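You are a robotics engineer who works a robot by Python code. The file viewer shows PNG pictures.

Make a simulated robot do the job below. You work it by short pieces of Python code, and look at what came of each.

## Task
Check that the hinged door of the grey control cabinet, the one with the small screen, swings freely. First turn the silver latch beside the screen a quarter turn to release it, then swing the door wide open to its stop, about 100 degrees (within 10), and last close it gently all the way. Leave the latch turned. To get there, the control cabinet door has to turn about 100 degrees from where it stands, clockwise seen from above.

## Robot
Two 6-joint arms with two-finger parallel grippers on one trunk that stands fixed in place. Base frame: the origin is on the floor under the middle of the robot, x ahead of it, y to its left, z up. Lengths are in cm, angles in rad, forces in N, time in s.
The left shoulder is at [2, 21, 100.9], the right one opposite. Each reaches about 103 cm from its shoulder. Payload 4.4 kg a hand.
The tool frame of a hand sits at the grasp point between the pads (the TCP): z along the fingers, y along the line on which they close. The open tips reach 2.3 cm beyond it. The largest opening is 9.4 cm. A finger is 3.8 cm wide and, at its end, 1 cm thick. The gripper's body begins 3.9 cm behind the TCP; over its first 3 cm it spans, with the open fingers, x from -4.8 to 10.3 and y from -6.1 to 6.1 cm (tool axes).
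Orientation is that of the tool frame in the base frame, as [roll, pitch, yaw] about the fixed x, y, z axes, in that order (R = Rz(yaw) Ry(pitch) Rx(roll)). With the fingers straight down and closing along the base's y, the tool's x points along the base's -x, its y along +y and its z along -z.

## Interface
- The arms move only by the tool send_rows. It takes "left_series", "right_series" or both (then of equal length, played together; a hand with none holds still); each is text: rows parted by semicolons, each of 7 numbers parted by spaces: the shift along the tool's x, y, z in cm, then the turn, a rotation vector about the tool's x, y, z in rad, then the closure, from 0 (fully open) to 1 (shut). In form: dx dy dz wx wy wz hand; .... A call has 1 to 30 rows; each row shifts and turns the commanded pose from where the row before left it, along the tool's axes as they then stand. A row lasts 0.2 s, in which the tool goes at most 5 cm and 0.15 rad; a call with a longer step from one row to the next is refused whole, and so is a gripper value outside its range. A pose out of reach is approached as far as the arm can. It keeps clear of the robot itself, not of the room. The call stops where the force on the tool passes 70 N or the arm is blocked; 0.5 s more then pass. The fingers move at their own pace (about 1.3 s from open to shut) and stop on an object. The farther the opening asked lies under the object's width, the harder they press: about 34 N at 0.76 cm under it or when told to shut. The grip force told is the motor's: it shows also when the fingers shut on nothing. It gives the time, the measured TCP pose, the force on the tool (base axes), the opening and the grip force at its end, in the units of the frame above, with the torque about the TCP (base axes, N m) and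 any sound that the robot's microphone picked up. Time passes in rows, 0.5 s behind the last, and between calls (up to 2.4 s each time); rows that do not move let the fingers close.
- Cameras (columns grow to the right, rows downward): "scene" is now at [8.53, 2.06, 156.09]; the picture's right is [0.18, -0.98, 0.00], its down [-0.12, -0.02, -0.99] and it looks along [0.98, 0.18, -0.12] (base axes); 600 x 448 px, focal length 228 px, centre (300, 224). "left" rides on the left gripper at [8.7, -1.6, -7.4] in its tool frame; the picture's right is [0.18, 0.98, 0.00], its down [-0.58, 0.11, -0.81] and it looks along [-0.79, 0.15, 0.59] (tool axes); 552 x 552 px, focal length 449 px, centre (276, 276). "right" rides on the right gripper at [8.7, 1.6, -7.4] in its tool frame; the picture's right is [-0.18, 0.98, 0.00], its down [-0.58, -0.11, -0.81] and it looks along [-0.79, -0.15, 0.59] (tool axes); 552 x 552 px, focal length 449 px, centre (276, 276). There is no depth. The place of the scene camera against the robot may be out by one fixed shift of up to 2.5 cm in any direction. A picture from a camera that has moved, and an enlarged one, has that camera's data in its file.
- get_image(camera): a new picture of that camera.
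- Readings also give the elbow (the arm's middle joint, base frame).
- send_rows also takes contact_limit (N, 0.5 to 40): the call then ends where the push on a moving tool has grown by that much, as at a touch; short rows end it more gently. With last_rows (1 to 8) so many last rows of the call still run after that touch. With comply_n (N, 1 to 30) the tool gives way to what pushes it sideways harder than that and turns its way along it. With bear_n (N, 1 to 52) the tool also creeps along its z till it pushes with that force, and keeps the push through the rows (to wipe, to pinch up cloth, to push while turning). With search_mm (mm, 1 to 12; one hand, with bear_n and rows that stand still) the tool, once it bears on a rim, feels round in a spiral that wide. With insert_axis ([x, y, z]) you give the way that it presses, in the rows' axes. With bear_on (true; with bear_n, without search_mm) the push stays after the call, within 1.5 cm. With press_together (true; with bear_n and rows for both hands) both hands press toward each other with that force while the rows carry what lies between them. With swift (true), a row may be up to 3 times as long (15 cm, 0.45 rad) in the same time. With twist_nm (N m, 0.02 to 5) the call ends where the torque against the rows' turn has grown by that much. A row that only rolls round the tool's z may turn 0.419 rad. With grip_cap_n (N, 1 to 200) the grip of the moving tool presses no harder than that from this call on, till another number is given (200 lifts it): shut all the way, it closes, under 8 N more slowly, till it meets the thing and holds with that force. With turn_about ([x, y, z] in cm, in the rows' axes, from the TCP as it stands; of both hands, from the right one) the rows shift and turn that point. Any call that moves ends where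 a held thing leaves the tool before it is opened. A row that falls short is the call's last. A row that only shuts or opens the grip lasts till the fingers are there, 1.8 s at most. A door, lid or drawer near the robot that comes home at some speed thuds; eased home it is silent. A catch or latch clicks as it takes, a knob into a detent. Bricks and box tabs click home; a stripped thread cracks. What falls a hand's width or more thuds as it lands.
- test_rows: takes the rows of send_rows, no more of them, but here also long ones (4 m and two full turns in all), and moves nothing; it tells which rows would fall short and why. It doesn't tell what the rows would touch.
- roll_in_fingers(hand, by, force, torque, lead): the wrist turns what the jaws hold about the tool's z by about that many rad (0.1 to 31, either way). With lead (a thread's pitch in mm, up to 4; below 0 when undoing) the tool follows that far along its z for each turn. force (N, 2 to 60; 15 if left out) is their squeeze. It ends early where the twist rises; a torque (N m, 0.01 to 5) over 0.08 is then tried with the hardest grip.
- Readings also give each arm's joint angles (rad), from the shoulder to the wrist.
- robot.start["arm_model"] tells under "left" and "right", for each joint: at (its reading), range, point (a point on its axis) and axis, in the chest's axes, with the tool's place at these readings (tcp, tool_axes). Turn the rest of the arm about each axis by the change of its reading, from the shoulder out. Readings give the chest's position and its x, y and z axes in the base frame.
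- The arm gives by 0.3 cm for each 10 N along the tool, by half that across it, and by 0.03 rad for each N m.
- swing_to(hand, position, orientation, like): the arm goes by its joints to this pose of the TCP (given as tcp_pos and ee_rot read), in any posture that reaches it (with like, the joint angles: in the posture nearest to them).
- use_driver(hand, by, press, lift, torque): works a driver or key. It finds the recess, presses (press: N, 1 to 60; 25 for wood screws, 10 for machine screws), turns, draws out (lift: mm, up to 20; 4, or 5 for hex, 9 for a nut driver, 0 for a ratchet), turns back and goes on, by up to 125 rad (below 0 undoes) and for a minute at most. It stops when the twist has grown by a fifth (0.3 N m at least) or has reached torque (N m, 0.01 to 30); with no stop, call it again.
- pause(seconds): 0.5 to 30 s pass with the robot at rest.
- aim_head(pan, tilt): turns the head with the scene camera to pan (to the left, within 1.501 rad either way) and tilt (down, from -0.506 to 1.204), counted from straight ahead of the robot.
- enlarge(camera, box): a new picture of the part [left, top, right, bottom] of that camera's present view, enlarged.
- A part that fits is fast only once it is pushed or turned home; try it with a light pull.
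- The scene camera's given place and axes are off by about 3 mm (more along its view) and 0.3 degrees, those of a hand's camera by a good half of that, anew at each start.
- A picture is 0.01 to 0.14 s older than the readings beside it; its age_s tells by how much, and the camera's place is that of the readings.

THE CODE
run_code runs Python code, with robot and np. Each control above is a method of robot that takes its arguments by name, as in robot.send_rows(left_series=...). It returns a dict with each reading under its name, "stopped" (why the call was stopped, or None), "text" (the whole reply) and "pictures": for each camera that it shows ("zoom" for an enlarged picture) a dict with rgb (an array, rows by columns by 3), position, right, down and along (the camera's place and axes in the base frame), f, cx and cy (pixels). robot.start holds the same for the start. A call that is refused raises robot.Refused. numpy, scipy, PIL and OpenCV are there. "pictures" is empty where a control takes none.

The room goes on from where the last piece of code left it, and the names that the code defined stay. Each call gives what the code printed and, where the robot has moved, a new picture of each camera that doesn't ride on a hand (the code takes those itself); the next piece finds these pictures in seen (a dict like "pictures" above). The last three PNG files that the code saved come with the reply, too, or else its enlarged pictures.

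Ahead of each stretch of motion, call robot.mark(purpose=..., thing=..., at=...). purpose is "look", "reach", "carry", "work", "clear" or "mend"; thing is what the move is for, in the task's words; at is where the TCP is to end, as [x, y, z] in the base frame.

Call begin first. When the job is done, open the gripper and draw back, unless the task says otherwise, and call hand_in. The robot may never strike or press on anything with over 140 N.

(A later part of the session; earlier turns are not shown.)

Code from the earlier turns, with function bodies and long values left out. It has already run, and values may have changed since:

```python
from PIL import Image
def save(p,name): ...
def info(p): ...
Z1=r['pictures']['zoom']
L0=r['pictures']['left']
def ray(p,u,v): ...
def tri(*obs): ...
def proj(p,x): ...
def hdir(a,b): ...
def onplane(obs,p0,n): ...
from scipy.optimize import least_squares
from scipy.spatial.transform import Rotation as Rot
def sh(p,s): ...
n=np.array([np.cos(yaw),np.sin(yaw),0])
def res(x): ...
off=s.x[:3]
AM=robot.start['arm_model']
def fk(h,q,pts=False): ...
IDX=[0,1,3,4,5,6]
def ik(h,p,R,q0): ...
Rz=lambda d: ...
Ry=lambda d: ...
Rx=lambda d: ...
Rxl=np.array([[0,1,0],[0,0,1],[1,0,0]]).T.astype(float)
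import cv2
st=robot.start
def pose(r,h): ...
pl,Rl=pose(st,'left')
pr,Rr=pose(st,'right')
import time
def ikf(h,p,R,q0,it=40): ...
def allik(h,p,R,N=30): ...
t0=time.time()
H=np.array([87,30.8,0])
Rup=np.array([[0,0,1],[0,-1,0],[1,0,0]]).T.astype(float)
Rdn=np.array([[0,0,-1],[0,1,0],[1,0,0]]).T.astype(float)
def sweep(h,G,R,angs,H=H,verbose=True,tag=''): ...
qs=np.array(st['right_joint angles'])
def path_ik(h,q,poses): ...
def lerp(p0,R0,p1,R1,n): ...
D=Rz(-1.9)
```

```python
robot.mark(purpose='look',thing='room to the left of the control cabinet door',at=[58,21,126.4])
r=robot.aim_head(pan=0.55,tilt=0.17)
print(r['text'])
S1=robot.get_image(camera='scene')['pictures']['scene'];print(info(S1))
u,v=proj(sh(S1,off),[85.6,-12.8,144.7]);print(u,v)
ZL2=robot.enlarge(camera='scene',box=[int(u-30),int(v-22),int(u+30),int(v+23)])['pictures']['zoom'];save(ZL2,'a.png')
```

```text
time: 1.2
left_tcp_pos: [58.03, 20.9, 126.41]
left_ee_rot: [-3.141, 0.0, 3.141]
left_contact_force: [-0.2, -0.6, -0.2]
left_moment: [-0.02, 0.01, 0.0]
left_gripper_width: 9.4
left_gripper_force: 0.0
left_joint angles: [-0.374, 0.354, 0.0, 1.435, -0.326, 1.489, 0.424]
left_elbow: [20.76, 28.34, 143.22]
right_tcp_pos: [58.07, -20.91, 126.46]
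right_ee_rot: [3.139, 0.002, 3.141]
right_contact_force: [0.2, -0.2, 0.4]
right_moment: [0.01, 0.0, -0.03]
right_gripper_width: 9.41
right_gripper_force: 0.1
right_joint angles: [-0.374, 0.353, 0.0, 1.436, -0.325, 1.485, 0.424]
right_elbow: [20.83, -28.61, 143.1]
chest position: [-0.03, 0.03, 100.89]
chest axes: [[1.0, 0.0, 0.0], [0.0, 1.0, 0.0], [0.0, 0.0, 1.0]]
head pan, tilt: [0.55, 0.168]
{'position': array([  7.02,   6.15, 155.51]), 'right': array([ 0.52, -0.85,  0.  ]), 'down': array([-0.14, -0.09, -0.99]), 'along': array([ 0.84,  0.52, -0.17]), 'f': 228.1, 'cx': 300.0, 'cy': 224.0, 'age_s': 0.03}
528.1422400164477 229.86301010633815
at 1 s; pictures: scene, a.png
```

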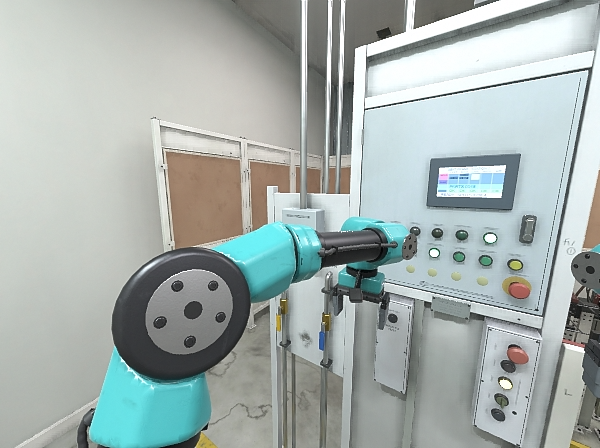

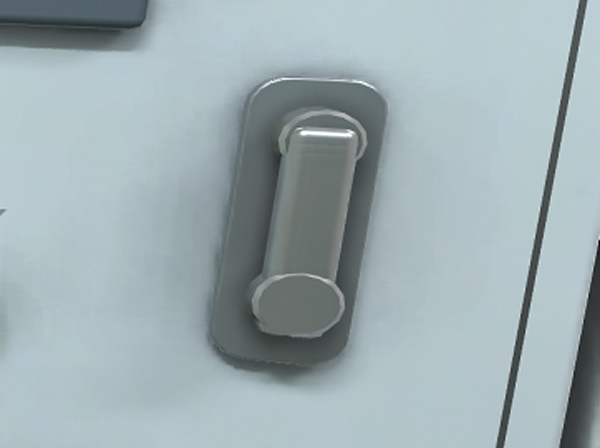

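```python
print(onplane((S1,20,440),[0,0,0],np.array([0,0,1.])),onplane((S1,95,400),[0,0,0],np.array([0,0,1.])))
def skel(h,q):
    p,R,P,A=fk(h,q,True)
    w=P[4]+A[4]*((P[5]-P[4])@A[4])
    pts=[P[1],P[3],P[4],w,P[5],p]
    S=np.vstack([np.linspace(a,b,10) for a,b in zip(pts[:-1],pts[1:])]+[P[3]+5*A[3],P[3]-5*A[3],p+R@[8.7,0,-7.4]])
    return S
from scipy.spatial.distance import cdist
RS=[]
for z in(139,153):
  for pitch in(-25,-10):
    sweep('right',np.array([86.5,-17.5,z]),Rz(90)@Ry(-pitch)@Rdn,list(range(106,19,-4)),tag=f'z{z} p{pitch}')
q=np.array([-1.3,.93,0,1.13,-.97,1.45,1.66])
for a in range(106,60,-5):
    q,e=ikf('right',H+Rz(-a)@(np.array([86.5,-17.5,139])-H),Rz(88.1-a)@Ry(25)@Rdn,q);RS.append(skel('right',q))
    print(a,q,fk('right',q,True)[2][[3,5]].ravel(), cdist(RS[-1],[[2,0,152]]).min().round(1))
RS=np.vstack(RS)
ql=np.array(st['left_joint angles'])
for p,yaw in[([20,75,105],60),([10,75,105],70),([25,65,85],50),([30,55,70],30),([15,65,90],60),([5,70,100],80)]:
    Q,E=path_ik('left',ql,lerp(pl,Rl,np.array(p,float),Rz(yaw)@Rl,20))
    S=skel('left',Q[-1]);print(p,Q[-1],E.max().round(2),'elbow',S[9],'clr',cdist(S,RS).min().round(1),'hinge',np.linalg.norm(S[:,:2]-H[:2],axis=1).min().round(1))
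```

```text
[ 15.9  215.02   0.  ] [ 50.56 209.56   0.  ]
z139 p-10 [-1.31  1.2   0.    0.64 -1.49  1.64  1.51] [-0.05  0.38  0.    1.48 -1.98 -0.98  1.39] maxstep 3.08 bad [54] [46] 5.8
z139 p-10 [-1.31  1.43  0.    0.12 -1.51  1.66  1.22] [-0.16  1.12  0.    0.03  0.84  1.83 -0.64] maxstep 0.88 bad [102] [22] 105.0
106 [-1.32  1.36  0.    0.16 -1.26  1.77  1.24] [ 13.68  19.49 121.7   24.93  47.85 145.42] 37.0
101 [-1.32  1.54  0.    0.03 -1.29  1.78  0.92] [ 13.82  22.52 114.15  25.11  51.97 136.5 ] 43.7
96 [-1.29  2.06  0.    0.03 -1.46  1.96  0.11] [12.91 23.36 89.82 24.11 60.17 93.8 ] 54.7
91 [-1.27  2.06  0.    0.03 -1.45  2.   -0.1 ] [13.46 23.21 89.77 25.25 59.84 93.67] 54.8
86 [-1.25  2.06  0.    0.03 -1.37  2.01 -0.34] [14.48 22.9  89.66 27.74 59.04 93.3 ] 54.8
81 [-1.2   2.06  0.    0.03 -1.19  2.01 -0.59] [16.41 22.24 89.42 32.57 57.21 92.29] 54.8
76 [-1.09  2.06  0.    0.03 -0.83  2.01 -0.76] [20.15 20.64 88.83 41.33 52.77 89.44] 55.0
71 [-0.97  2.06  0.    0.03 -0.48  2.01 -0.54] [24.12 18.41 88.02 49.42 47.03 85.54] 55.1
66 [-0.9   2.06  0.    0.03 -0.36  2.01 -0.45] [26.47 16.78 87.42 53.67 43.31 83.45] 55.2
61 [-0.83  2.06  0.    0.03 -0.24  2.01 -0.34] [28.66 15.02 86.78 57.42 39.43 81.32] 55.2
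[20, 75, 105] [ 1.03  0.12  0.    1.79 -0.22  0.94  0.12] 0.0 elbow [  6.89  44.43 141.26] clr 7.4 hinge 73.2
[10, 75, 105] [ 1.23  0.06  0.    1.85 -0.15  0.91  0.06] 0.0 elbow [  4.25  42.93 142.32] clr 7.8 hinge 78.7
[25, 65, 85] [ 0.93  0.33  0.    2.22 -0.6   0.37  0.48] 0.0 elbow [ 13.28  50.01 136.01] clr 4.4 hinge 65.4
[30, 55, 70] [ 1.02  0.65  0.    2.36 -2.31  0.25  1.8 ] 0.01 elbow [ 18.5   58.17 124.3 ] clr 0.2 hinge 61.9
[15, 65, 90] [ 1.09  0.16  0.    2.28 -0.4   0.41  0.3 ] 0.0 elbow [  7.32  46.23 140.1 ] clr 7.8 hinge 73.2
[5, 70, 100] [ 1.32  0.02  0.    2.07 -0.13  0.71  0.16] 0.0 elbow [  3.24  41.67 143.01] clr 7.8 hinge 79.5
at 1 s; pictures: none, as the robot has not moved
```

```python
for z in(126,130,134,138):
  for pitch in(-35,-25,-15,0,15):
    G=np.array([86.5,-17.9,z]);R=Rz(90)@Ry(-pitch)@Rdn
    q=np.array([-0.23,.5,0,1.07,.41,1.18,-1.1]) if pitch<0 else np.array([0,.45,0,1.67,-1.66,-1.07,.98])
    angs=np.arange(20,116,1.)
    Q,E=path_ik('right',q,[(H+Rz(-a)@(G-H),Rz(-1.9-a)@R) for a in angs])
    ok=np.argmax(E>0.1) if (E>0.1).any() else len(E)
    if ok<2: print(z,pitch,'x');continue
    print(z,pitch,'max',angs[ok-1],'minq6',np.abs(Q[:ok,5]).min().round(2),'maxstep/deg',np.abs(np.diff(Q[:min(ok,81)],axis=0)).max().round(3),Q[0],Q[min(ok-1,80)])
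```

```text
126 -35 max 109.0 minq6 0.17 maxstep/deg 0.209 [-0.18  0.49  0.    1.2   0.54  1.07 -1.24] [-1.31  0.92  0.    1.3  -1.08  1.39  1.81]
126 -25 max 45.0 minq6 0.01 maxstep/deg 0.525 [-0.13  0.48  0.    1.23  0.77  1.03 -1.41] [-0.59  0.1   0.    2.12 -0.23  0.01 -0.09]
126 -15 max 51.0 minq6 0.16 maxstep/deg 0.23 [-0.08  0.48  0.    1.27  1.    1.04 -1.58] [-0.41  0.1   0.    2.11  2.56  0.21 -2.94]
126 0 max 111.0 minq6 0.64 maxstep/deg 0.079 [ 0.02  0.47  0.    1.73 -1.63 -1.08  0.88] [-1.3   0.98  0.    1.11  1.47 -1.54 -1.39]
126 15 max 112.0 minq6 1.04 maxstep/deg 0.055 [ 0.01  0.51  0.    1.78 -1.38 -1.26  0.7 ] [-1.31  1.02  0.    1.18  1.22 -1.63 -1.29]
130 -35 max 107.0 minq6 0.3 maxstep/deg 0.131 [-0.2   0.49  0.    1.1   0.51  1.14 -1.17] [-1.31  0.92  0.    1.19 -1.06  1.44  1.72]
130 -25 max 45.0 minq6 0.12 maxstep/deg 0.276 [-0.16  0.47  0.    1.15  0.72  1.08 -1.31] [-0.62  0.08  0.    2.04 -0.22  0.12 -0.08]
130 -15 max 47.0 minq6 0.02 maxstep/deg 0.348 [-0.11  0.47  0.    1.19  0.95  1.06 -1.48] [-0.62  0.07  0.    1.99  0.59 -0.02 -0.88]
130 0 max 110.0 minq6 0.51 maxstep/deg 0.093 [ 0.01  0.44  0.    1.67 -1.67 -1.07  0.98] [-1.31  0.96  0.    1.04  1.48 -1.54 -1.48]
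130 15 max 111.0 minq6 0.93 maxstep/deg 0.059 [-0.01  0.48  0.    1.73 -1.39 -1.23  0.78] [-1.32  0.99  0.    1.13  1.22 -1.61 -1.37]
134 -35 max 105.0 minq6 0.42 maxstep/deg 0.099 [-0.23  0.5   0.    0.99  0.48  1.22 -1.09] [-1.32  0.93  0.    1.06 -1.05  1.51  1.62]
134 -25 max 107.0 minq6 0.12 maxstep/deg 0.277 [-0.18  0.47  0.    1.05  0.68  1.14 -1.22] [-1.32  0.91  0.    1.18 -1.23  1.48  1.73]
134 -15 max 45.0 minq6 0.08 maxstep/deg 0.24 [-0.13  0.46  0.    1.11  0.9   1.1  -1.38] [-0.62  0.06  0.    1.92  0.32  0.08 -0.62]
134 0 max 108.0 minq6 0.39 maxstep/deg 0.116 [-0.01  0.43  0.    1.59 -1.71 -1.07  1.09] [-1.31  0.95  0.    0.95  1.48 -1.53 -1.58]
134 15 max 110.0 minq6 0.81 maxstep/deg 0.064 [-0.03  0.45  0.    1.67 -1.41 -1.2   0.87] [-1.32  0.96  0.    1.06  1.22 -1.58 -1.46]
138 -35 max 103.0 minq6 0.53 maxstep/deg 0.082 [-0.25  0.52  0.    0.85  0.46  1.31 -1.02] [-1.32  0.97  0.    0.88 -1.04  1.58  1.5 ]
138 -25 max 104.0 minq6 0.26 maxstep/deg 0.155 [-0.2   0.48  0.    0.93  0.65  1.21 -1.13] [-1.32  0.93  0.    1.04 -1.22  1.53  1.62]
138 -15 max 45.0 minq6 0.11 maxstep/deg 0.268 [-0.16  0.46  0.    1.01  0.86  1.14 -1.27] [-0.65  0.04  0.    1.9  -0.04  0.11 -0.24]
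138 0 max 107.0 minq6 0.26 maxstep/deg 0.16 [-0.03  0.42  0.    1.51 -1.75 -1.07  1.2 ] [-1.31  0.95  0.    0.85  1.49 -1.53 -1.68]
138 15 max 108.0 minq6 0.69 maxstep/deg 0.072 [-0.05  0.44  0.    1.6  -1.43 -1.17  0.96] [-1.32  0.95  0.    0.98  1.22 -1.55 -1.55]
at 1 s; pictures: none, as the robot has not moved
```

```python
G=np.array([86.5,-17.9,137]);R=Rz(90)@Ry(27)@Rdn
angs=np.arange(20,105,2.)
Q,E=path_ik('right',np.array([-0.23,.5,0,1.07,.41,1.18,-1.1]),[(H+Rz(-a)@(G-H),Rz(-1.9-a)@R) for a in angs])
for a,q in list(zip(angs,Q))[::5]:
    S=skel('right',q);print(a,q,'elb',S[9],'w',S[29],S[39],'head',cdist(S,[[0,0,150]]).min().round(1))
RS=np.vstack([skel('right',q) for q in Q[-12:]])
res_=[]
for q1 in np.arange(0,2.2,0.1):
  for q2 in np.arange(-0.9,1.6,0.1):
    for q4 in (1.435,1.8,2.1):
        q=ql.copy();q[[0,1,3]]=q1,q2,q4
        S=skel('left',q);c=cdist(S[4:],RS).min()
        hi=S[S[:,2]>108];dh=np.linalg.norm(hi[:,:2]-H[:2],axis=1).min() if len(hi) else 99
        if c>23 and dh>64 and np.linalg.norm(S[20:,:2],axis=1).min()>38:
            res_.append((np.linalg.norm(S[49]-pl),np.linalg.norm(q-ql),c,q,S[9],S[49]))
for k in(0,1):
  for x in sorted(res_,key=lambda x:x[k])[:6]:print(np.array(x[:3]),*x[3:])
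  print()
```

```text
20.0 [-0.21  0.49  0.    0.95  0.61  1.21 -1.13] elb [ 26.88 -29.53 139.74] w [ 62.27 -25.61 150.73] [ 63.99 -29.43 145.03] head 36.9
30.0 [-0.34  0.26  0.    1.37  0.51  0.84 -0.99] elb [ 16.93 -31.13 144.2 ] w [ 52.03 -20.2  150.31] [ 53.89 -24.52 145.04] head 31.0
40.0 [-0.55  0.11  0.    1.69  0.19  0.5  -0.55] elb [  9.82 -32.22 145.78] w [ 41.43 -12.66 148.34] [ 44.79 -17.93 145.04] head 29.3
50.0 [-0.74  0.04  0.    2.01 -0.82  0.29  0.62] elb [  6.34 -33.14 146.01] w [ 31.94  -6.46 141.4 ] [ 36.96  -9.85 145.04] head 28.4
60.0 [-0.9   0.08  0.    2.09 -1.38  0.5   1.36] elb [  6.85 -30.98 146.49] w [ 27.19  -0.69 138.89] [ 30.66  -0.54 145.04] head 24.1
70.0 [-1.09  0.22  0.    2.01 -1.4   0.79  1.59] elb [  8.42 -24.62 147.24] w [ 23.08   8.57 138.75] [ 26.08   9.72 145.04] head 18.7
80.0 [-1.22  0.41  0.    1.83 -1.33  1.05  1.7 ] elb [  9.53 -15.45 146.9 ] w [ 20.31  19.29 138.79] [ 23.34  20.62 145.04] head 14.3
90.0 [-1.3   0.64  0.    1.53 -1.24  1.28  1.71] elb [ 10.39  -4.85 144.18] w [ 19.33  30.92 138.81] [ 22.54  31.83 145.04] head 8.5
100.0 [-1.32  0.93  0.    1.05 -1.19  1.52  1.62] elb [ 11.77   7.09 137.26] w [ 20.48  43.29 138.75] [ 23.7   43.   145.04] head 16.4
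[63.56  1.11 28.8 ] [ 0.2   1.3   0.    1.44 -0.33  1.49  0.42] [ 47.2   32.54 105.78] [50.35 31.44 64.2 ]
[63.93  1.11 29.62] [ 0.    1.4   0.    1.44 -0.33  1.49  0.42] [ 48.75  22.33 104.56] [50.5  20.27 62.93]
[65.01  1.17 28.8 ] [ 0.2   1.3   0.    1.8  -0.33  1.49  0.42] [ 47.2   32.54 105.78] [36.19 28.93 65.71]
[65.37  1.17 29.62] [ 0.    1.4   0.    1.8  -0.33  1.49  0.42] [ 48.75  22.33 104.56] [36.17 20.95 64.8 ]
[65.86  1.15 30.58] [ 0.1   1.4   0.    1.44 -0.33  1.49  0.42] [ 48.51  26.72 102.96] [49.02 24.76 61.29]
[66.34  1.16 29.7 ] [ 0.3   1.3   0.    1.44 -0.33  1.49  0.42] [ 46.06  36.74 104.25] [47.88 35.87 62.58]

[63.56  1.11 28.8 ] [ 0.2   1.3   0.    1.44 -0.33  1.49  0.42] [ 47.2   32.54 105.78] [50.35 31.44 64.2 ]
[63.93  1.11 29.62] [ 0.    1.4   0.    1.44 -0.33  1.49  0.42] [ 48.75  22.33 104.56] [50.5  20.27 62.93]
[65.86  1.15 30.58] [ 0.1   1.4   0.    1.44 -0.33  1.49  0.42] [ 48.51  26.72 102.96] [49.02 24.76 61.29]
[66.34  1.16 29.7 ] [ 0.3   1.3   0.    1.44 -0.33  1.49  0.42] [ 46.06  36.74 104.25] [47.88 35.87 62.58]
[65.01  1.17 28.8 ] [ 0.2   1.3   0.    1.8  -0.33  1.49  0.42] [ 47.2   32.54 105.78] [36.19 28.93 65.71]
[65.37  1.17 29.62] [ 0.    1.4   0.    1.8  -0.33  1.49  0.42] [ 48.75  22.33 104.56] [36.17 20.95 64.8 ]
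at 1 s; pictures: none, as the robot has not moved
```

```python
def angles_in_door(R,a,roll):
    M=Rz(-1.9-a).T@R@(Rxl@Rz(roll)).T
    return Rot.from_matrix(M).as_euler('xyz',degrees=True)   # roll err, pitch(down +), lean
def solve_fix(G,a,roll,q,fix,wl=1,lean0=0):
    rg=np.array(AM['left']['range']);fr=[i for i in IDX if i not in fix]
    def mk(x):
        qq=np.zeros(7);qq[fr]=x
        for k,v in fix.items():qq[k]=v
        return qq
    def f(x):
        p,R=fk('left',mk(x));e=angles_in_door(R,a,roll)
        return np.r_[100*(p-H-Rz(-a)@(G-H)),20*e[0],e[1],wl*(e[2]-lean0)]
    s=least_squares(f,q[fr]);qq=mk(s.x);return qq,angles_in_door(fk('left',qq)[1],a,roll)
for nm,G in dict(topL=[82.8,-10.8,146.8],topR=[82.8,-14.8,146.8],botL=[82.8,-10.8,142.8],botR=[82.8,-14.8,142.8]).items():
    G=np.array(G);print(nm)
    for q5,q7 in((-1.7,-.2),(-1.2,-.7),(-0.6,-1.3),(1.5,2.9)):
        s=''
        for a in(25,35,45):
            qq,e=solve_fix(G,a,0,np.array([-.45,.2,0,1.6,q5,0,q7]),{4:q5,5:0});s+=f' a{a} {e[1:]} q7 {qq[6]:.2f}'
        print(q5,s)
```

```text
topL
-1.7  a25 [ 8.73 -9.05] q7 -0.17 a35 [9.97 0.82] q7 -0.17 a45 [10.05 12.22] q7 -0.18
-1.2  a25 [  7.59 -11.32] q7 -0.66 a35 [ 8.77 -1.7 ] q7 -0.66 a45 [8.75 9.41] q7 -0.67
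-0.6  a25 [  4.34 -12.85] q7 -1.25 a35 [ 5.51 -3.46] q7 -1.25 a45 [5.44 7.35] q7 -1.25
1.5  a25 [-5.82 -5.69] q7 2.92 a35 [-4.41  4.03] q7 2.92 a45 [-4.21 15.33] q7 2.91
topR
-1.7  a25 [  8.88 -11.93] q7 -0.16 a35 [10.21 -2.44] q7 -0.16 a45 [10.13  8.7 ] q7 -0.17
-1.2  a25 [  7.78 -14.19] q7 -0.65 a35 [ 9.05 -4.95] q7 -0.65 a45 [8.87 5.84] q7 -0.65
-0.6  a25 [  4.55 -15.72] q7 -1.24 a35 [ 5.82 -6.75] q7 -1.24 a45 [5.59 3.72] q7 -1.24
1.5  a25 [-5.7  -8.71] q7 2.93 a35 [-4.18  0.61] q7 2.93 a45 [-4.12 11.61] q7 2.93
botL
-1.7  a25 [12.73 -9.43] q7 -0.18 a35 [13.98  0.5 ] q7 -0.18 a45 [14.1  12.01] q7 -0.19
-1.2  a25 [ 11.6  -11.69] q7 -0.67 a35 [12.78 -1.99] q7 -0.67 a45 [12.8   9.21] q7 -0.67
-0.6  a25 [  8.38 -13.18] q7 -1.26 a35 [ 9.56 -3.72] q7 -1.26 a45 [9.52 7.19] q7 -1.26
1.5  a25 [-1.72 -6.02] q7 2.92 a35 [-0.31  3.79] q7 2.92 a45 [-0.07 15.19] q7 2.91
botR
-1.7  a25 [ 12.89 -12.32] q7 -0.17 a35 [14.23 -2.75] q7 -0.17 a45 [14.2  8.5] q7 -0.17
-1.2  a25 [ 11.78 -14.55] q7 -0.66 a35 [13.07 -5.24] q7 -0.66 a45 [12.93  5.66] q7 -0.66
-0.6  a25 [  8.59 -16.05] q7 -1.24 a35 [ 9.87 -7.01] q7 -1.24 a45 [9.68 3.57] q7 -1.25
1.5  a25 [-1.6  -9.03] q7 2.93 a35 [-0.08  0.38] q7 2.93 a45 [ 0.03 11.49] q7 2.92
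at 1 s; pictures: none, as the robot has not moved
```

```python
def maxx(y,z,R,q):
    x=78.;q,e=ikf('left',np.array([x,y,z]),R,q,80)
    if e>0.05:return None,q
    while True:
        q2,e=ikf('left',np.array([x+.1,y,z]),R,q,80)
        if e>0.05:return round(x,1),q
        q=q2;x+=.1
for nm,(y,z,roll,q7) in dict(start=(-12.8,144.7,-90,.6),topR=(-14.8,146.8,180,-1),topL=(-10.8,146.8,0,2.1),botR=(-14.8,142.8,0,2.1)).items():
    print(nm)
    for lean,pitch in((0,0),(-8,0),(0,-8),(-8,-8),(0,-12),(-12,-12)):
        print('  ',lean,pitch,*maxx(y,z,Rz(-1.9+lean)@Ry(pitch)@Rxl@Rz(roll),np.array([-.55,.85,0,.6,1.9,-.5,q7])))
print(Rxl@Rz(-90))
```

```text
start
   0 0 83.3 [-0.58  1.1   0.    0.08  2.14 -0.67 -2.6 ]
   -8 0 84.3 [-0.53  1.09  0.    0.12  2.39 -0.55 -2.8 ]
   0 -8 84.7 [-0.57  1.12  0.    0.09  1.96 -0.54 -2.44]
   -8 -8 85.7 [-0.52  1.12  0.    0.1   2.28 -0.41 -2.69]
   0 -12 85.3 [-0.57  1.15  0.    0.04  1.9  -0.48 -2.39]
   -12 -12 86.6 [-0.48  1.16  0.    0.05  2.49 -0.3  -2.88]
topR
   0 0 80.7 [-0.63  1.09  0.    0.07  2.12 -0.72 -1.02]
   -8 0 81.9 [-0.57  1.11  0.    0.03  2.4  -0.63 -1.25]
   0 -8 82.3 [-0.62  1.12  0.    0.05  1.98 -0.59 -0.9 ]
   -8 -8 83.4 [-0.56  1.13  0.    0.05  2.28 -0.47 -1.14]
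   0 -12 82.9 [-0.61  1.14  0.    0.05  1.88 -0.53 -0.81]
   -12 -12 84.3 [-0.53  1.12  0.    0.1   2.35 -0.33 -1.18]
topL
   0 0 82.9 [-0.56  1.09  0.    0.03  2.22 -0.69  2.03]
   -8 0 83.8 [-0.52  1.06  0.    0.11  2.45 -0.57  1.85]
   0 -8 84.3 [-0.56  1.08  0.    0.11  2.02 -0.53  2.22]
   -8 -8 85.3 [-0.5   1.1   0.    0.08  2.37 -0.42  1.93]
   0 -12 84.9 [-0.56  1.1   0.    0.09  1.92 -0.48  2.3 ]
   -12 -12 None [-0.62  0.74  0.    0.8   1.31 -0.34  3.  ]
botR
   0 0 83.5 [-0.59  1.13  0.    0.08  2.1  -0.67  2.16]
   -8 0 84.6 [-0.54  1.13  0.    0.09  2.36 -0.55  1.95]
   0 -8 84.8 [-0.59  1.15  0.    0.1   1.9  -0.54  2.35]
   -8 -8 85.9 [-0.53  1.16  0.    0.08  2.22 -0.41  2.08]
   0 -12 None [-0.7   0.85  0.    0.76  1.2  -0.64  3.  ]
   -12 -12 None [-0.67  0.79  0.    0.84  1.12 -0.41  3.  ]
[[ 0.  0.  1.]
 [ 0.  1.  0.]
 [-1.  0.  0.]]
at 1 s; pictures: none, as the robot has not moved
```

```python
def rows(p0,R0,poses,grip):
    out=[];g=np.broadcast_to(grip,(len(poses),))
    for (p,R),c in zip(poses,g):
        d=R0.T@(p-p0);w=Rot.from_matrix(R0.T@R).as_rotvec()
        out.append(' '.join(f'{x:.4f}' for x in d)+' '+' '.join(f'{x:.5f}' for x in w)+f' {c:.3f}');p0,R0=p,R
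    return '; '.join(out)
def lerps(p0,R0,p1,R1,ss):
    w=Rot.from_matrix(R1@R0.T).as_rotvec()
    return [(p0+(p1-p0)*s,Rot.from_rotvec(w*s).as_matrix()@R0) for s in ss]
def ease(n,k=0.25):
    t=(np.arange(n)+.5)/n;v=np.minimum(1,np.minimum(t,1-t)/k);return np.cumsum(v)/v.sum()
def camat(p,R,c=L0,p0=pl,R0=Rl):
    M=R@R0.T;d=dict(c);d['position']=p+M@(c['position']-p0)
    for k in('right','down','along'):d[k]=M@c[k]
    return d
for nm,(y,z,roll,q7) in dict(start=(-12.8,144.7,-90,1.4),topR=(-14.8,146.8,180,2.8),topL=(-10.8,146.8,0,-.2)).items():
    for lean,pitch in((0,0),(-8,0),(0,-8)):
        print(nm,lean,pitch,*maxx(y,z,Rz(-1.9+lean)@Ry(pitch)@Rxl@Rz(roll),np.array([-.55,.85,0,.9,-1.7,.5,q7])))
PRE=np.array([76,-12.3,144.7]);RPRE=D@Rdn
PL=lerp(pl,Rl,PRE,RPRE,14)
PR=lerp(pr,Rr,np.array([48,-37,121.]),Rz(-20)@Rr,9);PR+=[PR[-1]]*5
QL,EL=path_ik('left',ql,PL);QR,ER=path_ik('right',qs,PR)
for (p,R),a,b,e in zip(PL,QL,QR,EL):
    print(p,a,round(e,2),'clr',cdist(skel('left',a)[8:],skel('right',b)[8:]).min().round(1),proj(camat(p,R),[85.6,-12.8,144.7]))
print(robot.test_rows(left_series=rows(pl,Rl,PL,0.3),right_series=rows(pr,Rr,PR,0))['text'])
```

```text
start 0 0 85.3 [-0.62  1.12  0.    0.41 -1.48  0.59  1.12]
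start -8 0 86.2 [-0.61  1.11  0.    0.38 -1.29  0.46  0.94]
start 0 -8 86.7 [-0.58  1.16  0.    0.37 -1.74  0.5   1.35]
topR 0 0 None [-0.67  0.84  0.    0.94 -1.83  0.67  3.  ]
topR -8 0 None [-0.64  0.8   0.    1.01 -1.87  0.5   3.  ]
topR 0 -8 None [-0.64  0.83  0.    1.   -2.13  0.67  3.  ]
topL 0 0 84.8 [-0.62  1.07  0.    0.43 -1.45  0.59 -0.49]
topL -8 0 85.6 [-0.6   1.06  0.    0.41 -1.25  0.46 -0.68]
topL 0 -8 86.3 [-0.57  1.11  0.    0.42 -1.74  0.49 -0.23]
[ 59.31  18.53 127.72] [-0.42  0.35  0.    1.43 -0.37  1.4   0.47] 0.0 clr 28.6 [-495.97  771.52]
[ 60.6   16.16 129.02] [-0.46  0.36  0.    1.44 -0.42  1.31  0.52] 0.0 clr 28.2 [-360.2   651.78]
[ 61.88  13.79 130.33] [-0.5   0.36  0.    1.44 -0.48  1.23  0.57] 0.0 clr 27.9 [-263.2   561.03]
[ 63.16  11.41 131.64] [-0.54  0.37  0.    1.44 -0.56  1.14  0.64] 0.0 clr 27.7 [-189.64  487.91]
[ 64.45   9.04 132.94] [-0.57  0.39  0.    1.45 -0.64  1.05  0.71] 0.0 clr 27.5 [-131.04  426.19]
[ 65.73   6.67 134.25] [-0.59  0.4   0.    1.45 -0.75  0.97  0.8 ] 0.0 clr 27.3 [-82.21 372.12]
[ 67.02   4.3  135.56] [-0.62  0.42  0.    1.46 -0.87  0.89  0.9 ] 0.0 clr 27.3 [-39.7  323.32]
[ 68.3    1.93 136.86] [-0.63  0.45  0.    1.46 -1.01  0.82  1.01] 0.0 clr 27.4 [ -0.99 278.19]
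[ 69.58  -0.44 138.17] [-0.64  0.48  0.    1.45 -1.17  0.76  1.14] 0.0 clr 27.7 [ 36.   235.65]
[ 70.87  -2.81 139.47] [-0.65  0.51  0.    1.43 -1.34  0.72  1.28] 0.0 clr 26.4 [ 73.18 194.97]
[ 72.15  -5.19 140.78] [-0.65  0.56  0.    1.4  -1.51  0.69  1.42] 0.0 clr 25.2 [112.56 155.72]
[ 73.43  -7.56 142.09] [-0.64  0.6   0.    1.35 -1.69  0.68  1.55] 0.0 clr 24.3 [156.54 117.79]
[ 74.72  -9.93 143.39] [-0.64  0.66  0.    1.28 -1.85  0.68  1.66] 0.0 clr 23.5 [208.18  81.49]
[ 76.  -12.3 144.7] [-0.64  0.72  0.    1.18 -2.    0.68  1.76] 0.0 clr 22.5 [271.73  47.76]
every row is in reach
at 1 s; pictures: scene
```

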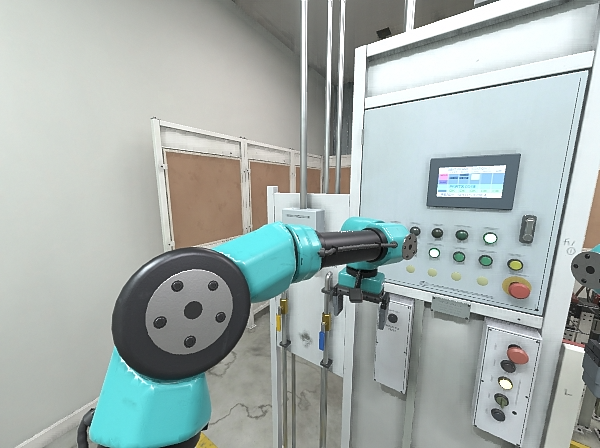

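```python
PL=lerps(pl,Rl,PRE,RPRE,ease(14)*0.84)
PR=lerps(pr,Rr,np.array([48,-37,121.]),Rz(-20)@Rr,ease(10));PR+=[PR[-1]]*4
robot.mark(purpose='reach',thing='silver latch',at=[83,-12.8,144.7])
r=robot.send_rows(left_series=rows(pl,Rl,PL,0.0),right_series=rows(pr,Rr,PR,0))
print(r['text'])
L1=robot.get_image(camera='left')['pictures']['left'];save(L1,'a.png');print(info(L1))
u,v=proj(L1,[85.6,-12.8,144.7]);print(u,v)
L1z=robot.enlarge(camera='left',box=[int(u-100),max(0,int(v-100)),int(u+100),max(0,int(v-100))+200])['pictures']['zoom'];save(L1z,'b.png')
```

```text
time: 4.5
left_tcp_pos: [73.32, -6.84, 141.89]
left_ee_rot: [-3.116, 1.319, -3.14]
left_contact_force: [0.7, -0.7, 0.0]
left_moment: [0.0, 0.02, 0.03]
left_gripper_width: 9.4
left_gripper_force: 0.1
left_joint angles: [-0.646, 0.593, 0.0, 1.353, -1.639, 0.684, 1.51]
left_elbow: [25.45, 16.75, 141.01]
right_tcp_pos: [48.04, -37.12, 120.81]
right_ee_rot: [3.137, -0.001, 2.795]
right_contact_force: [-0.5, -0.5, -0.2]
right_moment: [0.0, 0.04, 0.01]
right_gripper_width: 9.41
right_gripper_force: 0.0
right_joint angles: [-0.094, 0.091, 0.0, 1.794, -0.356, 1.306, 0.541]
right_elbow: [10.27, -36.39, 144.28]
left joints allow a turn about the tool's z of: [4.538, -1.396]
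right joints allow a turn about the tool's z of: [2.443, -3.491]
chest position: [-0.02, 0.03, 100.89]
chest axes: [[1.0, 0.0, -0.0001], [0.0, 1.0, 0.0], [0.0001, 0.0, 1.0]]
head pan, tilt: [0.552, 0.168]
{'position': array([ 63.82,  -8.38, 135.35]), 'right': array([-0.02,  0.98, -0.19]), 'down': array([-0.63,  0.13,  0.76]), 'along': array([0.77, 0.13, 0.62]), 'f': 449.1, 'cx': 276.0, 'cy': 276.0, 'age_s': 0.038}
142.69786837781828 129.5907929200819
at 4 s; pictures: scene, a.png, b.png
```

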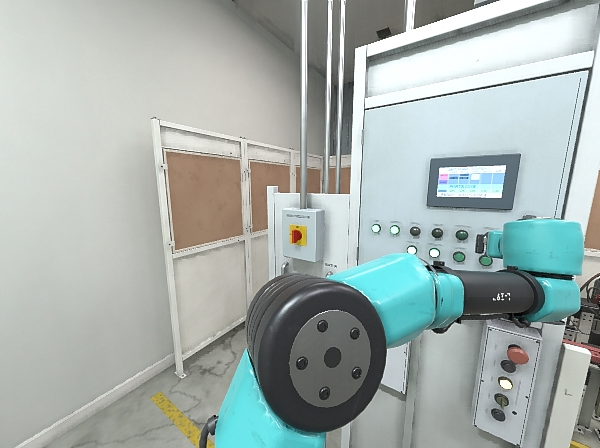

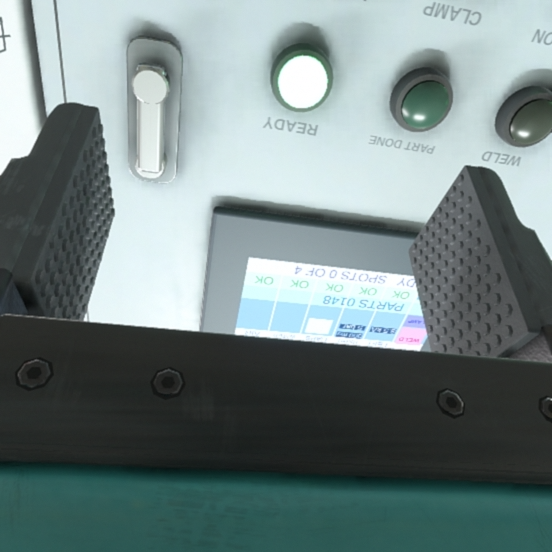

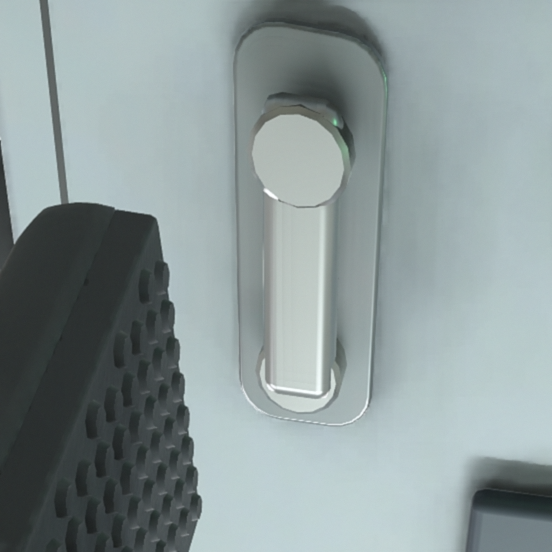

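```python
L1a=robot.enlarge(camera='left',box=[105,25,205,125])['pictures']['zoom']
L1b=robot.enlarge(camera='left',box=[105,100,205,200])['pictures']['zoom']
Image.fromarray(np.hstack([L1a['rgb'],L1b['rgb']])).save('a.png')
L1c=robot.enlarge(camera='left',box=[200,0,480,280])['pictures']['zoom']
ey=D[:,1];ex=D[:,0];ez=np.array([0,0,1.])
def rect(p,O,yr,zr,s=40,ey=None):
    ey=D[:,1] if ey is None else ey
    Y,Z=np.meshgrid(np.arange(yr[1],yr[0],-1/s),np.arange(zr[1],zr[0],-1/s))
    X=np.array(O)+Y[...,None]*ey+Z[...,None]*ez-p['position']
    z=X@p['along'];u=p['cx']+p['f']*(X@p['right'])/z-.5;v=p['cy']+p['f']*(X@p['down'])/z-.5
    return cv2.remap(np.ascontiguousarray(p['rgb']),u.astype(np.float32),v.astype(np.float32),cv2.INTER_CUBIC)
O=np.array([85.6,-12.8,144.7])
A_=rect(sh(Z1,off),O,(-7,15),(-8,9));B_=rect(L1,O,(-7,15),(-8,9))
Image.fromarray(np.hstack([A_,B_])).save('b.png')
```

```text
at 4 s; pictures: a.png, b.png
```

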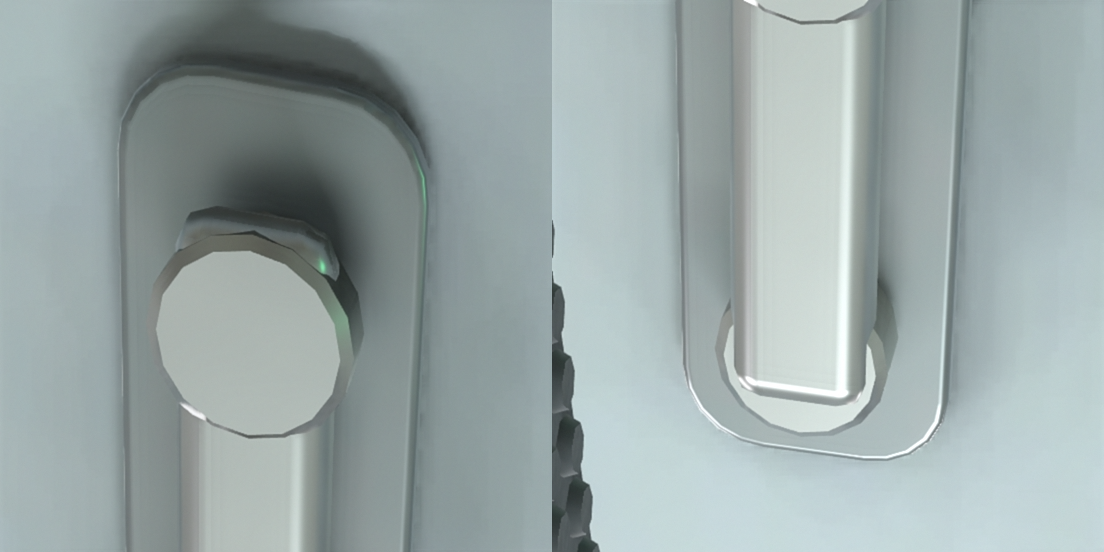

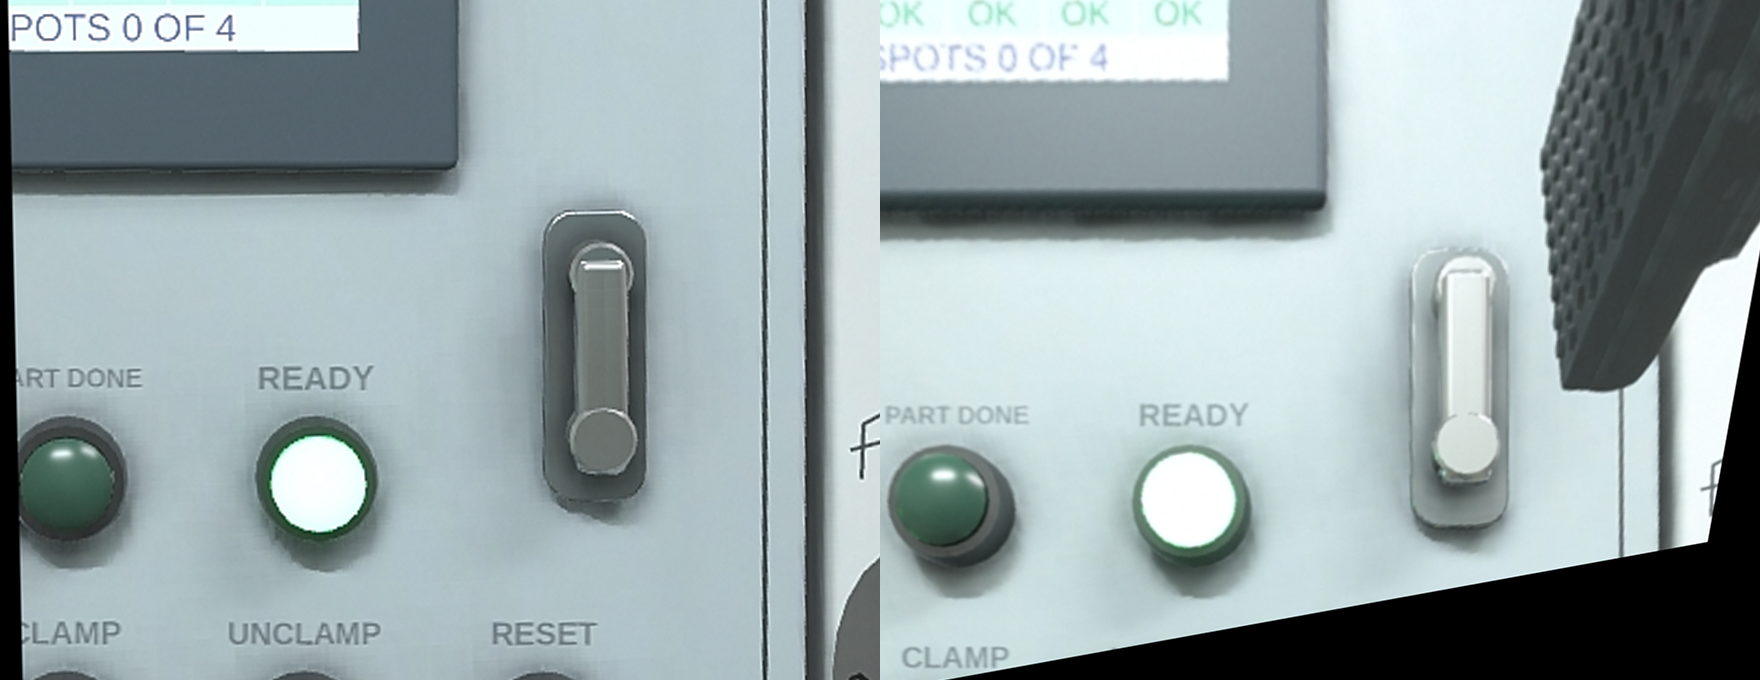

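```python
def unrect(p,u,v,O=O,y1=15,z1=9,s=40):
    return tuple(proj(p,O+(y1-(u-.5)/s)*ey+(z1-(v-.5)/s)*ez))
Zs=sh(Z1,off)
doorpts=[((142,378),(1028,415)),((259,378),(1140,415)),((373,367),(1248,404)),((120,628),(1008,653)),((316,378),(1194,415))]
others=dict(knob=((604,439.5),(1468,442.5)),hub=((601.5,273.5),(1465,285)),hubtop=((601.5,242),(1466,255)),bartop=((603,265),(1466,271)),platetop=((595,211),(1460,248)),platebot=((595,500),(1460,524)),disp=((358,50),(1228,80)),bezel=((455,164),(1324,192)),ready=((319,483),(1189,499)))
def res2(x):
    r=list(res(x[:6])[:-3]*0.6)
    for a,b in doorpts:
        X=onplane((L1,*unrect(L1,b[0]-880,b[1])),n*x[6],n);r+=list((proj(sh(Z1,x[:3]),X)-unrect(Zs,*a))*0.7)
    X=onplane((L1,*unrect(L1,1621-880,480)),n*x[6],n);Y=onplane((sh(Z1,x[:3]),*unrect(Zs,765,440)),n*x[6],n);r.append((X-Y)[1]*25)
    for k in('knob','disp','ready'):
        a,b=others[k];o1,d1=ray(sh(Z1,x[:3]),*unrect(Zs,*a));o2,d2=ray(L1,*unrect(L1,b[0]-880,b[1]));c=np.cross(d1,d2);r.append(12*(o1-o2)@c/np.linalg.norm(c))
    return np.r_[r,(x[:3]-[1,.6,.2])*0.7]
s=least_squares(res2,[1,.4,.2,86.4,84.3,86,87.5]);print(s.x,s.fun.round(1))
off2=s.x[:3];dd=s.x[6]
for k,(a,b) in others.items():
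    X,e=tri((sh(Z1,off2),*unrect(Zs,*a)),(L1,*unrect(L1,b[0]-880,b[1])));print(k,X,e,'height',round(dd-X@n,2))
for nm,o in dict(tl=(ZC0,190,133),tr=(ZC1,316,95),br=(ZC2,318,293),hinge=(ZC0,185,318)).items():
    print(nm,onplane((sh(o[0],off2),o[1],o[2]),n*dd,n).round(2))
S2=robot.enlarge(camera='scene',box=[335,95,415,155])['pictures']['zoom'];save(S2,'a.png')
```

```text
[ 1.33  0.69 -0.07 86.02 84.97 87.64 87.34] [ 0.6 -0.5  1.5 -0.8  0.3 -1.2  1.5 -1.3  0.7  0.9  0.8  1.1  0.7  1.1  0.5  1.1  0.8  1.7 -0.  -0.1  0.  -0.1 -0.3 -0.2  0.3 -0.3 -0.1 -0.1  1.5  0.2  0.2
 -0.1  0.2  0.1 -0.2]
knob [ 85.33 -12.44 142.56] [0.01, 0.01] height 1.64
hub [ 85.7  -12.45 146.63] [0.02, 0.02] height 1.27
hubtop [ 85.75 -12.47 147.41] [0.01, 0.01] height 1.22
bartop [ 85.48 -12.44 146.87] [0.02, 0.02] height 1.49
platetop [ 86.66 -12.48 148.09] [0.01, 0.01] height 0.31
platebot [ 86.49 -12.45 140.82] [0.01, 0.01] height 0.48
disp [ 86.43  -6.45 152.18] [0.01, 0.01] height 0.74
bezel [ 86.38  -8.9  149.32] [0.0, 0.0] height 0.71
ready [ 86.25  -5.46 141.35] [0.01, 0.01] height 0.95
tl [ 88.41  30.78 179.74]
tr [ 86.79 -17.82 179.73]
br [ 86.79 -17.92 122.37]
hinge [ 88.42  31.21 171.44]
at 4 s; pictures: a.png
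```

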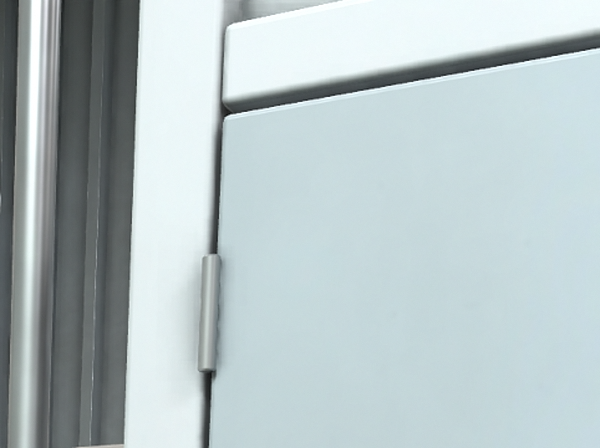

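```python
p1,R1=pose(r,'left');PL1,RL1=p1,R1
HUB=np.array([85.7,-12.45,146.63])+1.27*n     # hub axis on door face
GR=HUB-np.array([0,0,1.3])
cl=lambda w:1-w/9.4
tgt=GR-n*7.0
P_=lerps(*PL[-1],tgt,RPRE,ease(6,.3))
r=robot.send_rows(left_series=rows(*PL[-1],P_,cl(3.8)))
print(r['text']);p2,R2=pose(r,'left');print(tgt,p2,np.degrees(Rot.from_matrix(R2@RPRE.T).as_rotvec()))
L2=robot.get_image(camera='left')['pictures']['left'];save(L2,'a.png')
u,v=proj(L2,[86,-12.45,144.5]);print(u,v)
L2z=robot.enlarge(camera='left',box=[int(u-110),max(0,int(v-120)),int(u+110),max(0,int(v-120))+220])['pictures']['zoom'];save(L2z,'b.png')
for X in([85.33,-12.44,142.56],[85.7,-12.45,146.63],[85.48,-12.44,146.87],[86.49,-12.45,140.82]):print(proj(L2z,X))
```

```text
time: 6.0
left_tcp_pos: [79.93, -12.03, 145.33]
left_ee_rot: [1.626, 1.567, 1.593]
left_contact_force: [-0.1, 0.1, -0.7]
left_moment: [-0.02, 0.01, 0.01]
left_gripper_width: 3.74
left_gripper_force: 0.0
left_joint angles: [-0.62, 0.824, 0.0, 0.979, -1.885, 0.627, 1.607]
left_elbow: [32.26, 10.4, 134.94]
right_tcp_pos: [48.04, -37.11, 120.82]
right_ee_rot: [3.137, -0.001, 2.795]
right_contact_force: [-0.1, -0.3, 0.1]
right_moment: [-0.04, 0.03, 0.0]
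right_gripper_width: 9.41
right_gripper_force: 0.1
right_joint angles: [-0.094, 0.091, 0.0, 1.794, -0.356, 1.306, 0.541]
right_elbow: [10.27, -36.39, 144.28]
left joints allow a turn about the tool's z of: [4.538, -1.396]
chest position: [-0.03, 0.03, 100.89]
chest axes: [[1.0, 0.0, 0.0], [0.0, 1.0, 0.0], [0.0, 0.0, 1.0]]
head pan, tilt: [0.552, 0.168]
[ 79.97 -12.26 145.33] [ 79.93 -12.03 145.33] [0.22 0.   0.01]
277.601579061512 84.82586402990955
[309.56  84.81]
[248.57 363.27]
[245.73 386.94]
[ 345.03 -137.  ]
at 6 s; pictures: scene, a.png, b.png
```

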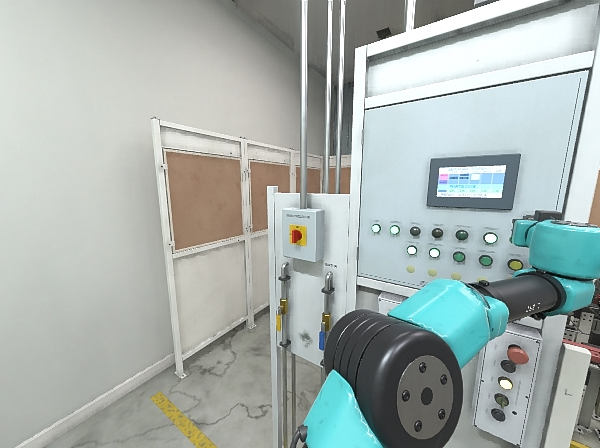

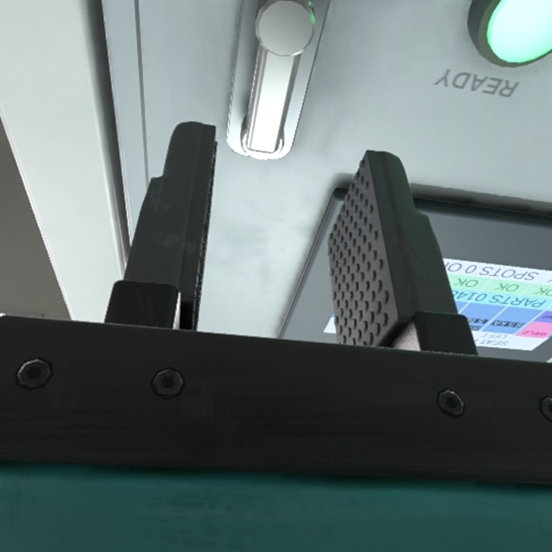

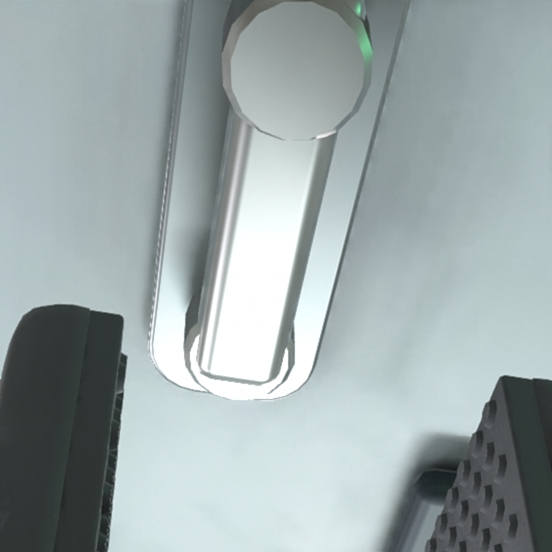

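```python
for uv,sg in(((123,316),-1),((502,376),1)):
    for z in(2.0,2.3):
        X=onplane((L2z,*uv),p2+z*R2[:,2],R2[:,2]);print('tip',z,R2.T@(X-p2))
for z in(2.0,2.3):print('far corner',R2.T@(onplane((L2,328,240),p2+z*R2[:,2],R2[:,2])-p2))
for nm,a,b in(('knob',(L1a,248,342),(L2z,297,72)),('bartop',(L1b,244,391),(L2z,238,380)),('hubtop',(L1b,243,430),(L2z,237,399)),('readyY',(L1,263,128),(L2,435,86)),('readyR',(L1,318,124),(L2,518,83))):
    X,e=tri(a,b);print(nm,X,e,R2.T@(X-p2))
for nm,b in(('knob',(L2z,297,72)),('bartop',(L2z,238,380)),('hubtop',(L2z,237,399))):
    X,e=tri((sh(Z1,off2),*unrect(Zs,*others[nm][0])),b);print(nm,X,e,R2.T@(X-p2))
A_=rect(L1,HUB,(-7,11),(-7,4));B_=rect(L2,HUB,(-7,11),(-7,4))
Image.fromarray(np.hstack([A_,B_])).save('b.png')
```

```text
tip 2.0 [ 1.88 -1.96  2.  ]
tip 2.3 [ 1.66 -1.96  2.3 ]
tip 2.0 [1.89 1.88 2.  ]
tip 2.3 [1.67 2.   2.3 ]
far corner [-1.67  1.88  2.  ]
far corner [-2.   2.   2.3]
knob [ 85.98 -12.55 142.73] [0.01, 0.01] [ 2.6  -0.33  6.06]
bartop [ 85.82 -12.52 147.01] [0.03, 0.03] [-1.68 -0.29  5.9 ]
hubtop [ 85.84 -12.51 147.4 ] [0.01, 0.01] [-2.07 -0.28  5.92]
readyY [ 87.52  -6.88 144.3 ] [0.0, 0.0] [1.05 5.39 7.42]
readyR [ 87.73  -3.99 143.67] [0.03, 0.03] [1.69 8.29 7.53]
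knob [ 85.56 -12.54 142.53] [0.05, 0.05] [ 2.8  -0.33  5.64]
bartop [ 85.62 -12.52 146.86] [0.04, 0.04] [-1.53 -0.3   5.7 ]
hubtop [ 85.85 -12.5  147.4 ] [0.0, 0.0] [-2.07 -0.27  5.93]
at 6 s; pictures: b.png
```

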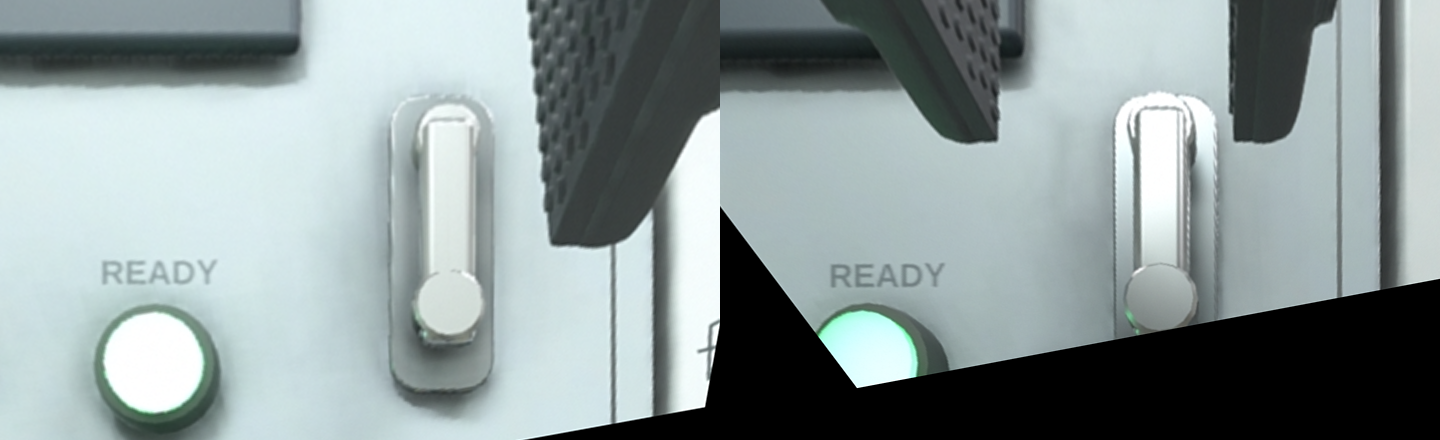

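```python
g=cl(3.8)
ser='; '.join([f'0 -0.075 1.05 0 0 0 {g:.3f}']*4+[f'0 0 0.13 0 0 0 {g:.3f}']*9)
print(robot.test_rows(left_series=ser)['text'])
r=robot.send_rows(left_series=ser,contact_limit=3)
print(r['text']);p3,R3=pose(r,'left');print(R2.T@(p3-p2))
L3=robot.get_image(camera='left')['pictures']['left'];save(L3,'a.png')
```

```text
left hand would fall short: row 13 (row 13: the arm is stretched; short by 0.4 cm and 0.0 rad; no clear posture reaches the last pose from here)
time: 9.7
left_tcp_pos: [84.77, -12.87, 145.32]
left_ee_rot: [1.258, 1.569, 1.226]
left_contact_force: [-1.7, 0.6, 1.2]
left_moment: [-0.08, -0.01, -0.07]
left_gripper_width: 3.74
left_gripper_force: 0.0
left_joint angles: [-0.627, 1.103, 0.0, 0.417, -1.478, 0.599, 1.115]
left_elbow: [37.25, 2.72, 126.13]
left hand out of reach, approached as far as the arm can: row 12 (row 12: the arm is stretched; short by 0.3 cm and 0.0 rad)
right_tcp_pos: [48.02, -37.12, 120.82]
right_ee_rot: [3.137, -0.001, 2.795]
right_contact_force: [0.2, 0.3, 1.0]
right_moment: [-0.02, -0.01, -0.02]
right_gripper_width: 9.41
right_gripper_force: 0.1
right_joint angles: [-0.094, 0.091, 0.0, 1.794, -0.356, 1.306, 0.541]
right_elbow: [10.27, -36.39, 144.28]
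left joints allow a turn about the tool's z of: [4.189, -1.92]
chest position: [-0.03, 0.03, 100.89]
chest axes: [[1.0, -0.0001, 0.0001], [0.0001, 1.0, 0.0], [-0.0001, 0.0, 1.0]]
head pan, tilt: [0.55, 0.168]
stopped in row 12 (left hand): the force on the tool changed by as much as was asked; the commanded pose now lies on the row's line, as far along as the tool got
[ 0.01 -0.68  4.87]
at 10 s; pictures: scene, a.png
```

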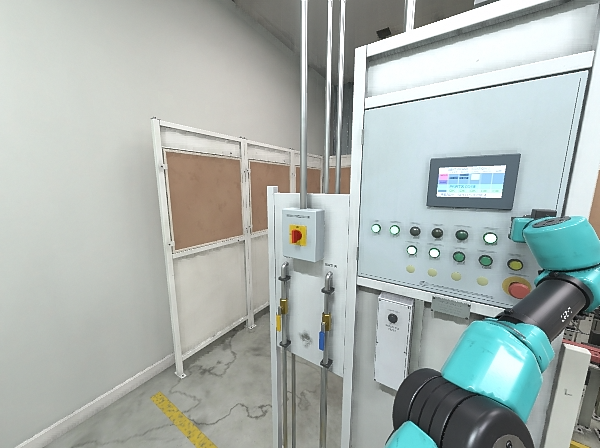

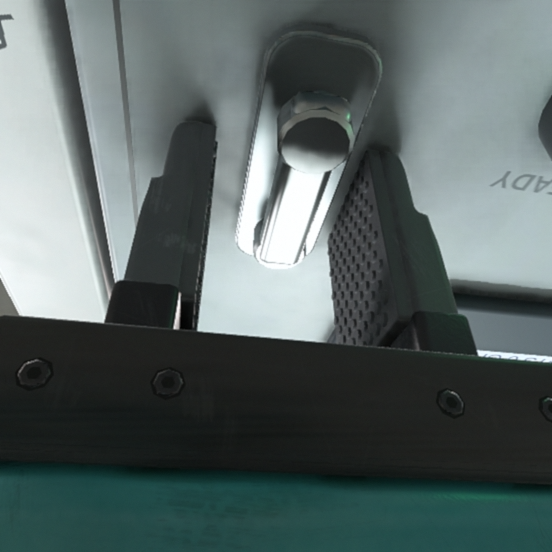

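```python
L3z=robot.enlarge(camera='left',box=[170,15,440,285])['pictures']['zoom'];save(L3z,'a.png')
def rect_tool(cam,p,R,z,xr=(-3.5,5.5),yr=(-3,3),s=60):
    Xg,Yg=np.meshgrid(np.arange(xr[0],xr[1],1/s),np.arange(yr[1],yr[0],-1/s),indexing='ij')
    X=p+Xg[...,None]*R[:,0]+Yg[...,None]*R[:,1]+z*R[:,2]-cam['position']
    zz=X@cam['along'];u=cam['cx']+cam['f']*(X@cam['right'])/zz-.5;v=cam['cy']+cam['f']*(X@cam['down'])/zz-.5
    im=cv2.remap(np.ascontiguousarray(cam['rgb']),u.astype(np.float32),v.astype(np.float32),cv2.INTER_CUBIC)
    for x in range(int(np.ceil(xr[0])),int(xr[1])+1):
        for y in range(int(np.ceil(yr[0])),int(yr[1])+1):
            cv2.circle(im,(int((yr[1]-y)*s),int((x-xr[0])*s)),4 if x==y==0 else 2,(255,0,0),-1)
    return im
print(R3.T@(L3['position']-p3),R2.T@(L2['position']-p2),R1.T@(L1['position']-p1),Rl.T@(L0['position']-pl))
Image.fromarray(np.hstack([rect_tool(L3z,p3,R3,z) for z in(2.0,1.05,0.7)])).save('b.png')
```

```text
[ 8.57 -1.59 -7.26] [ 8.64 -1.79 -7.36] [ 8.7  -1.72 -7.53] [ 8.58 -1.63 -7.55]
at 10 s; pictures: a.png, b.png
```

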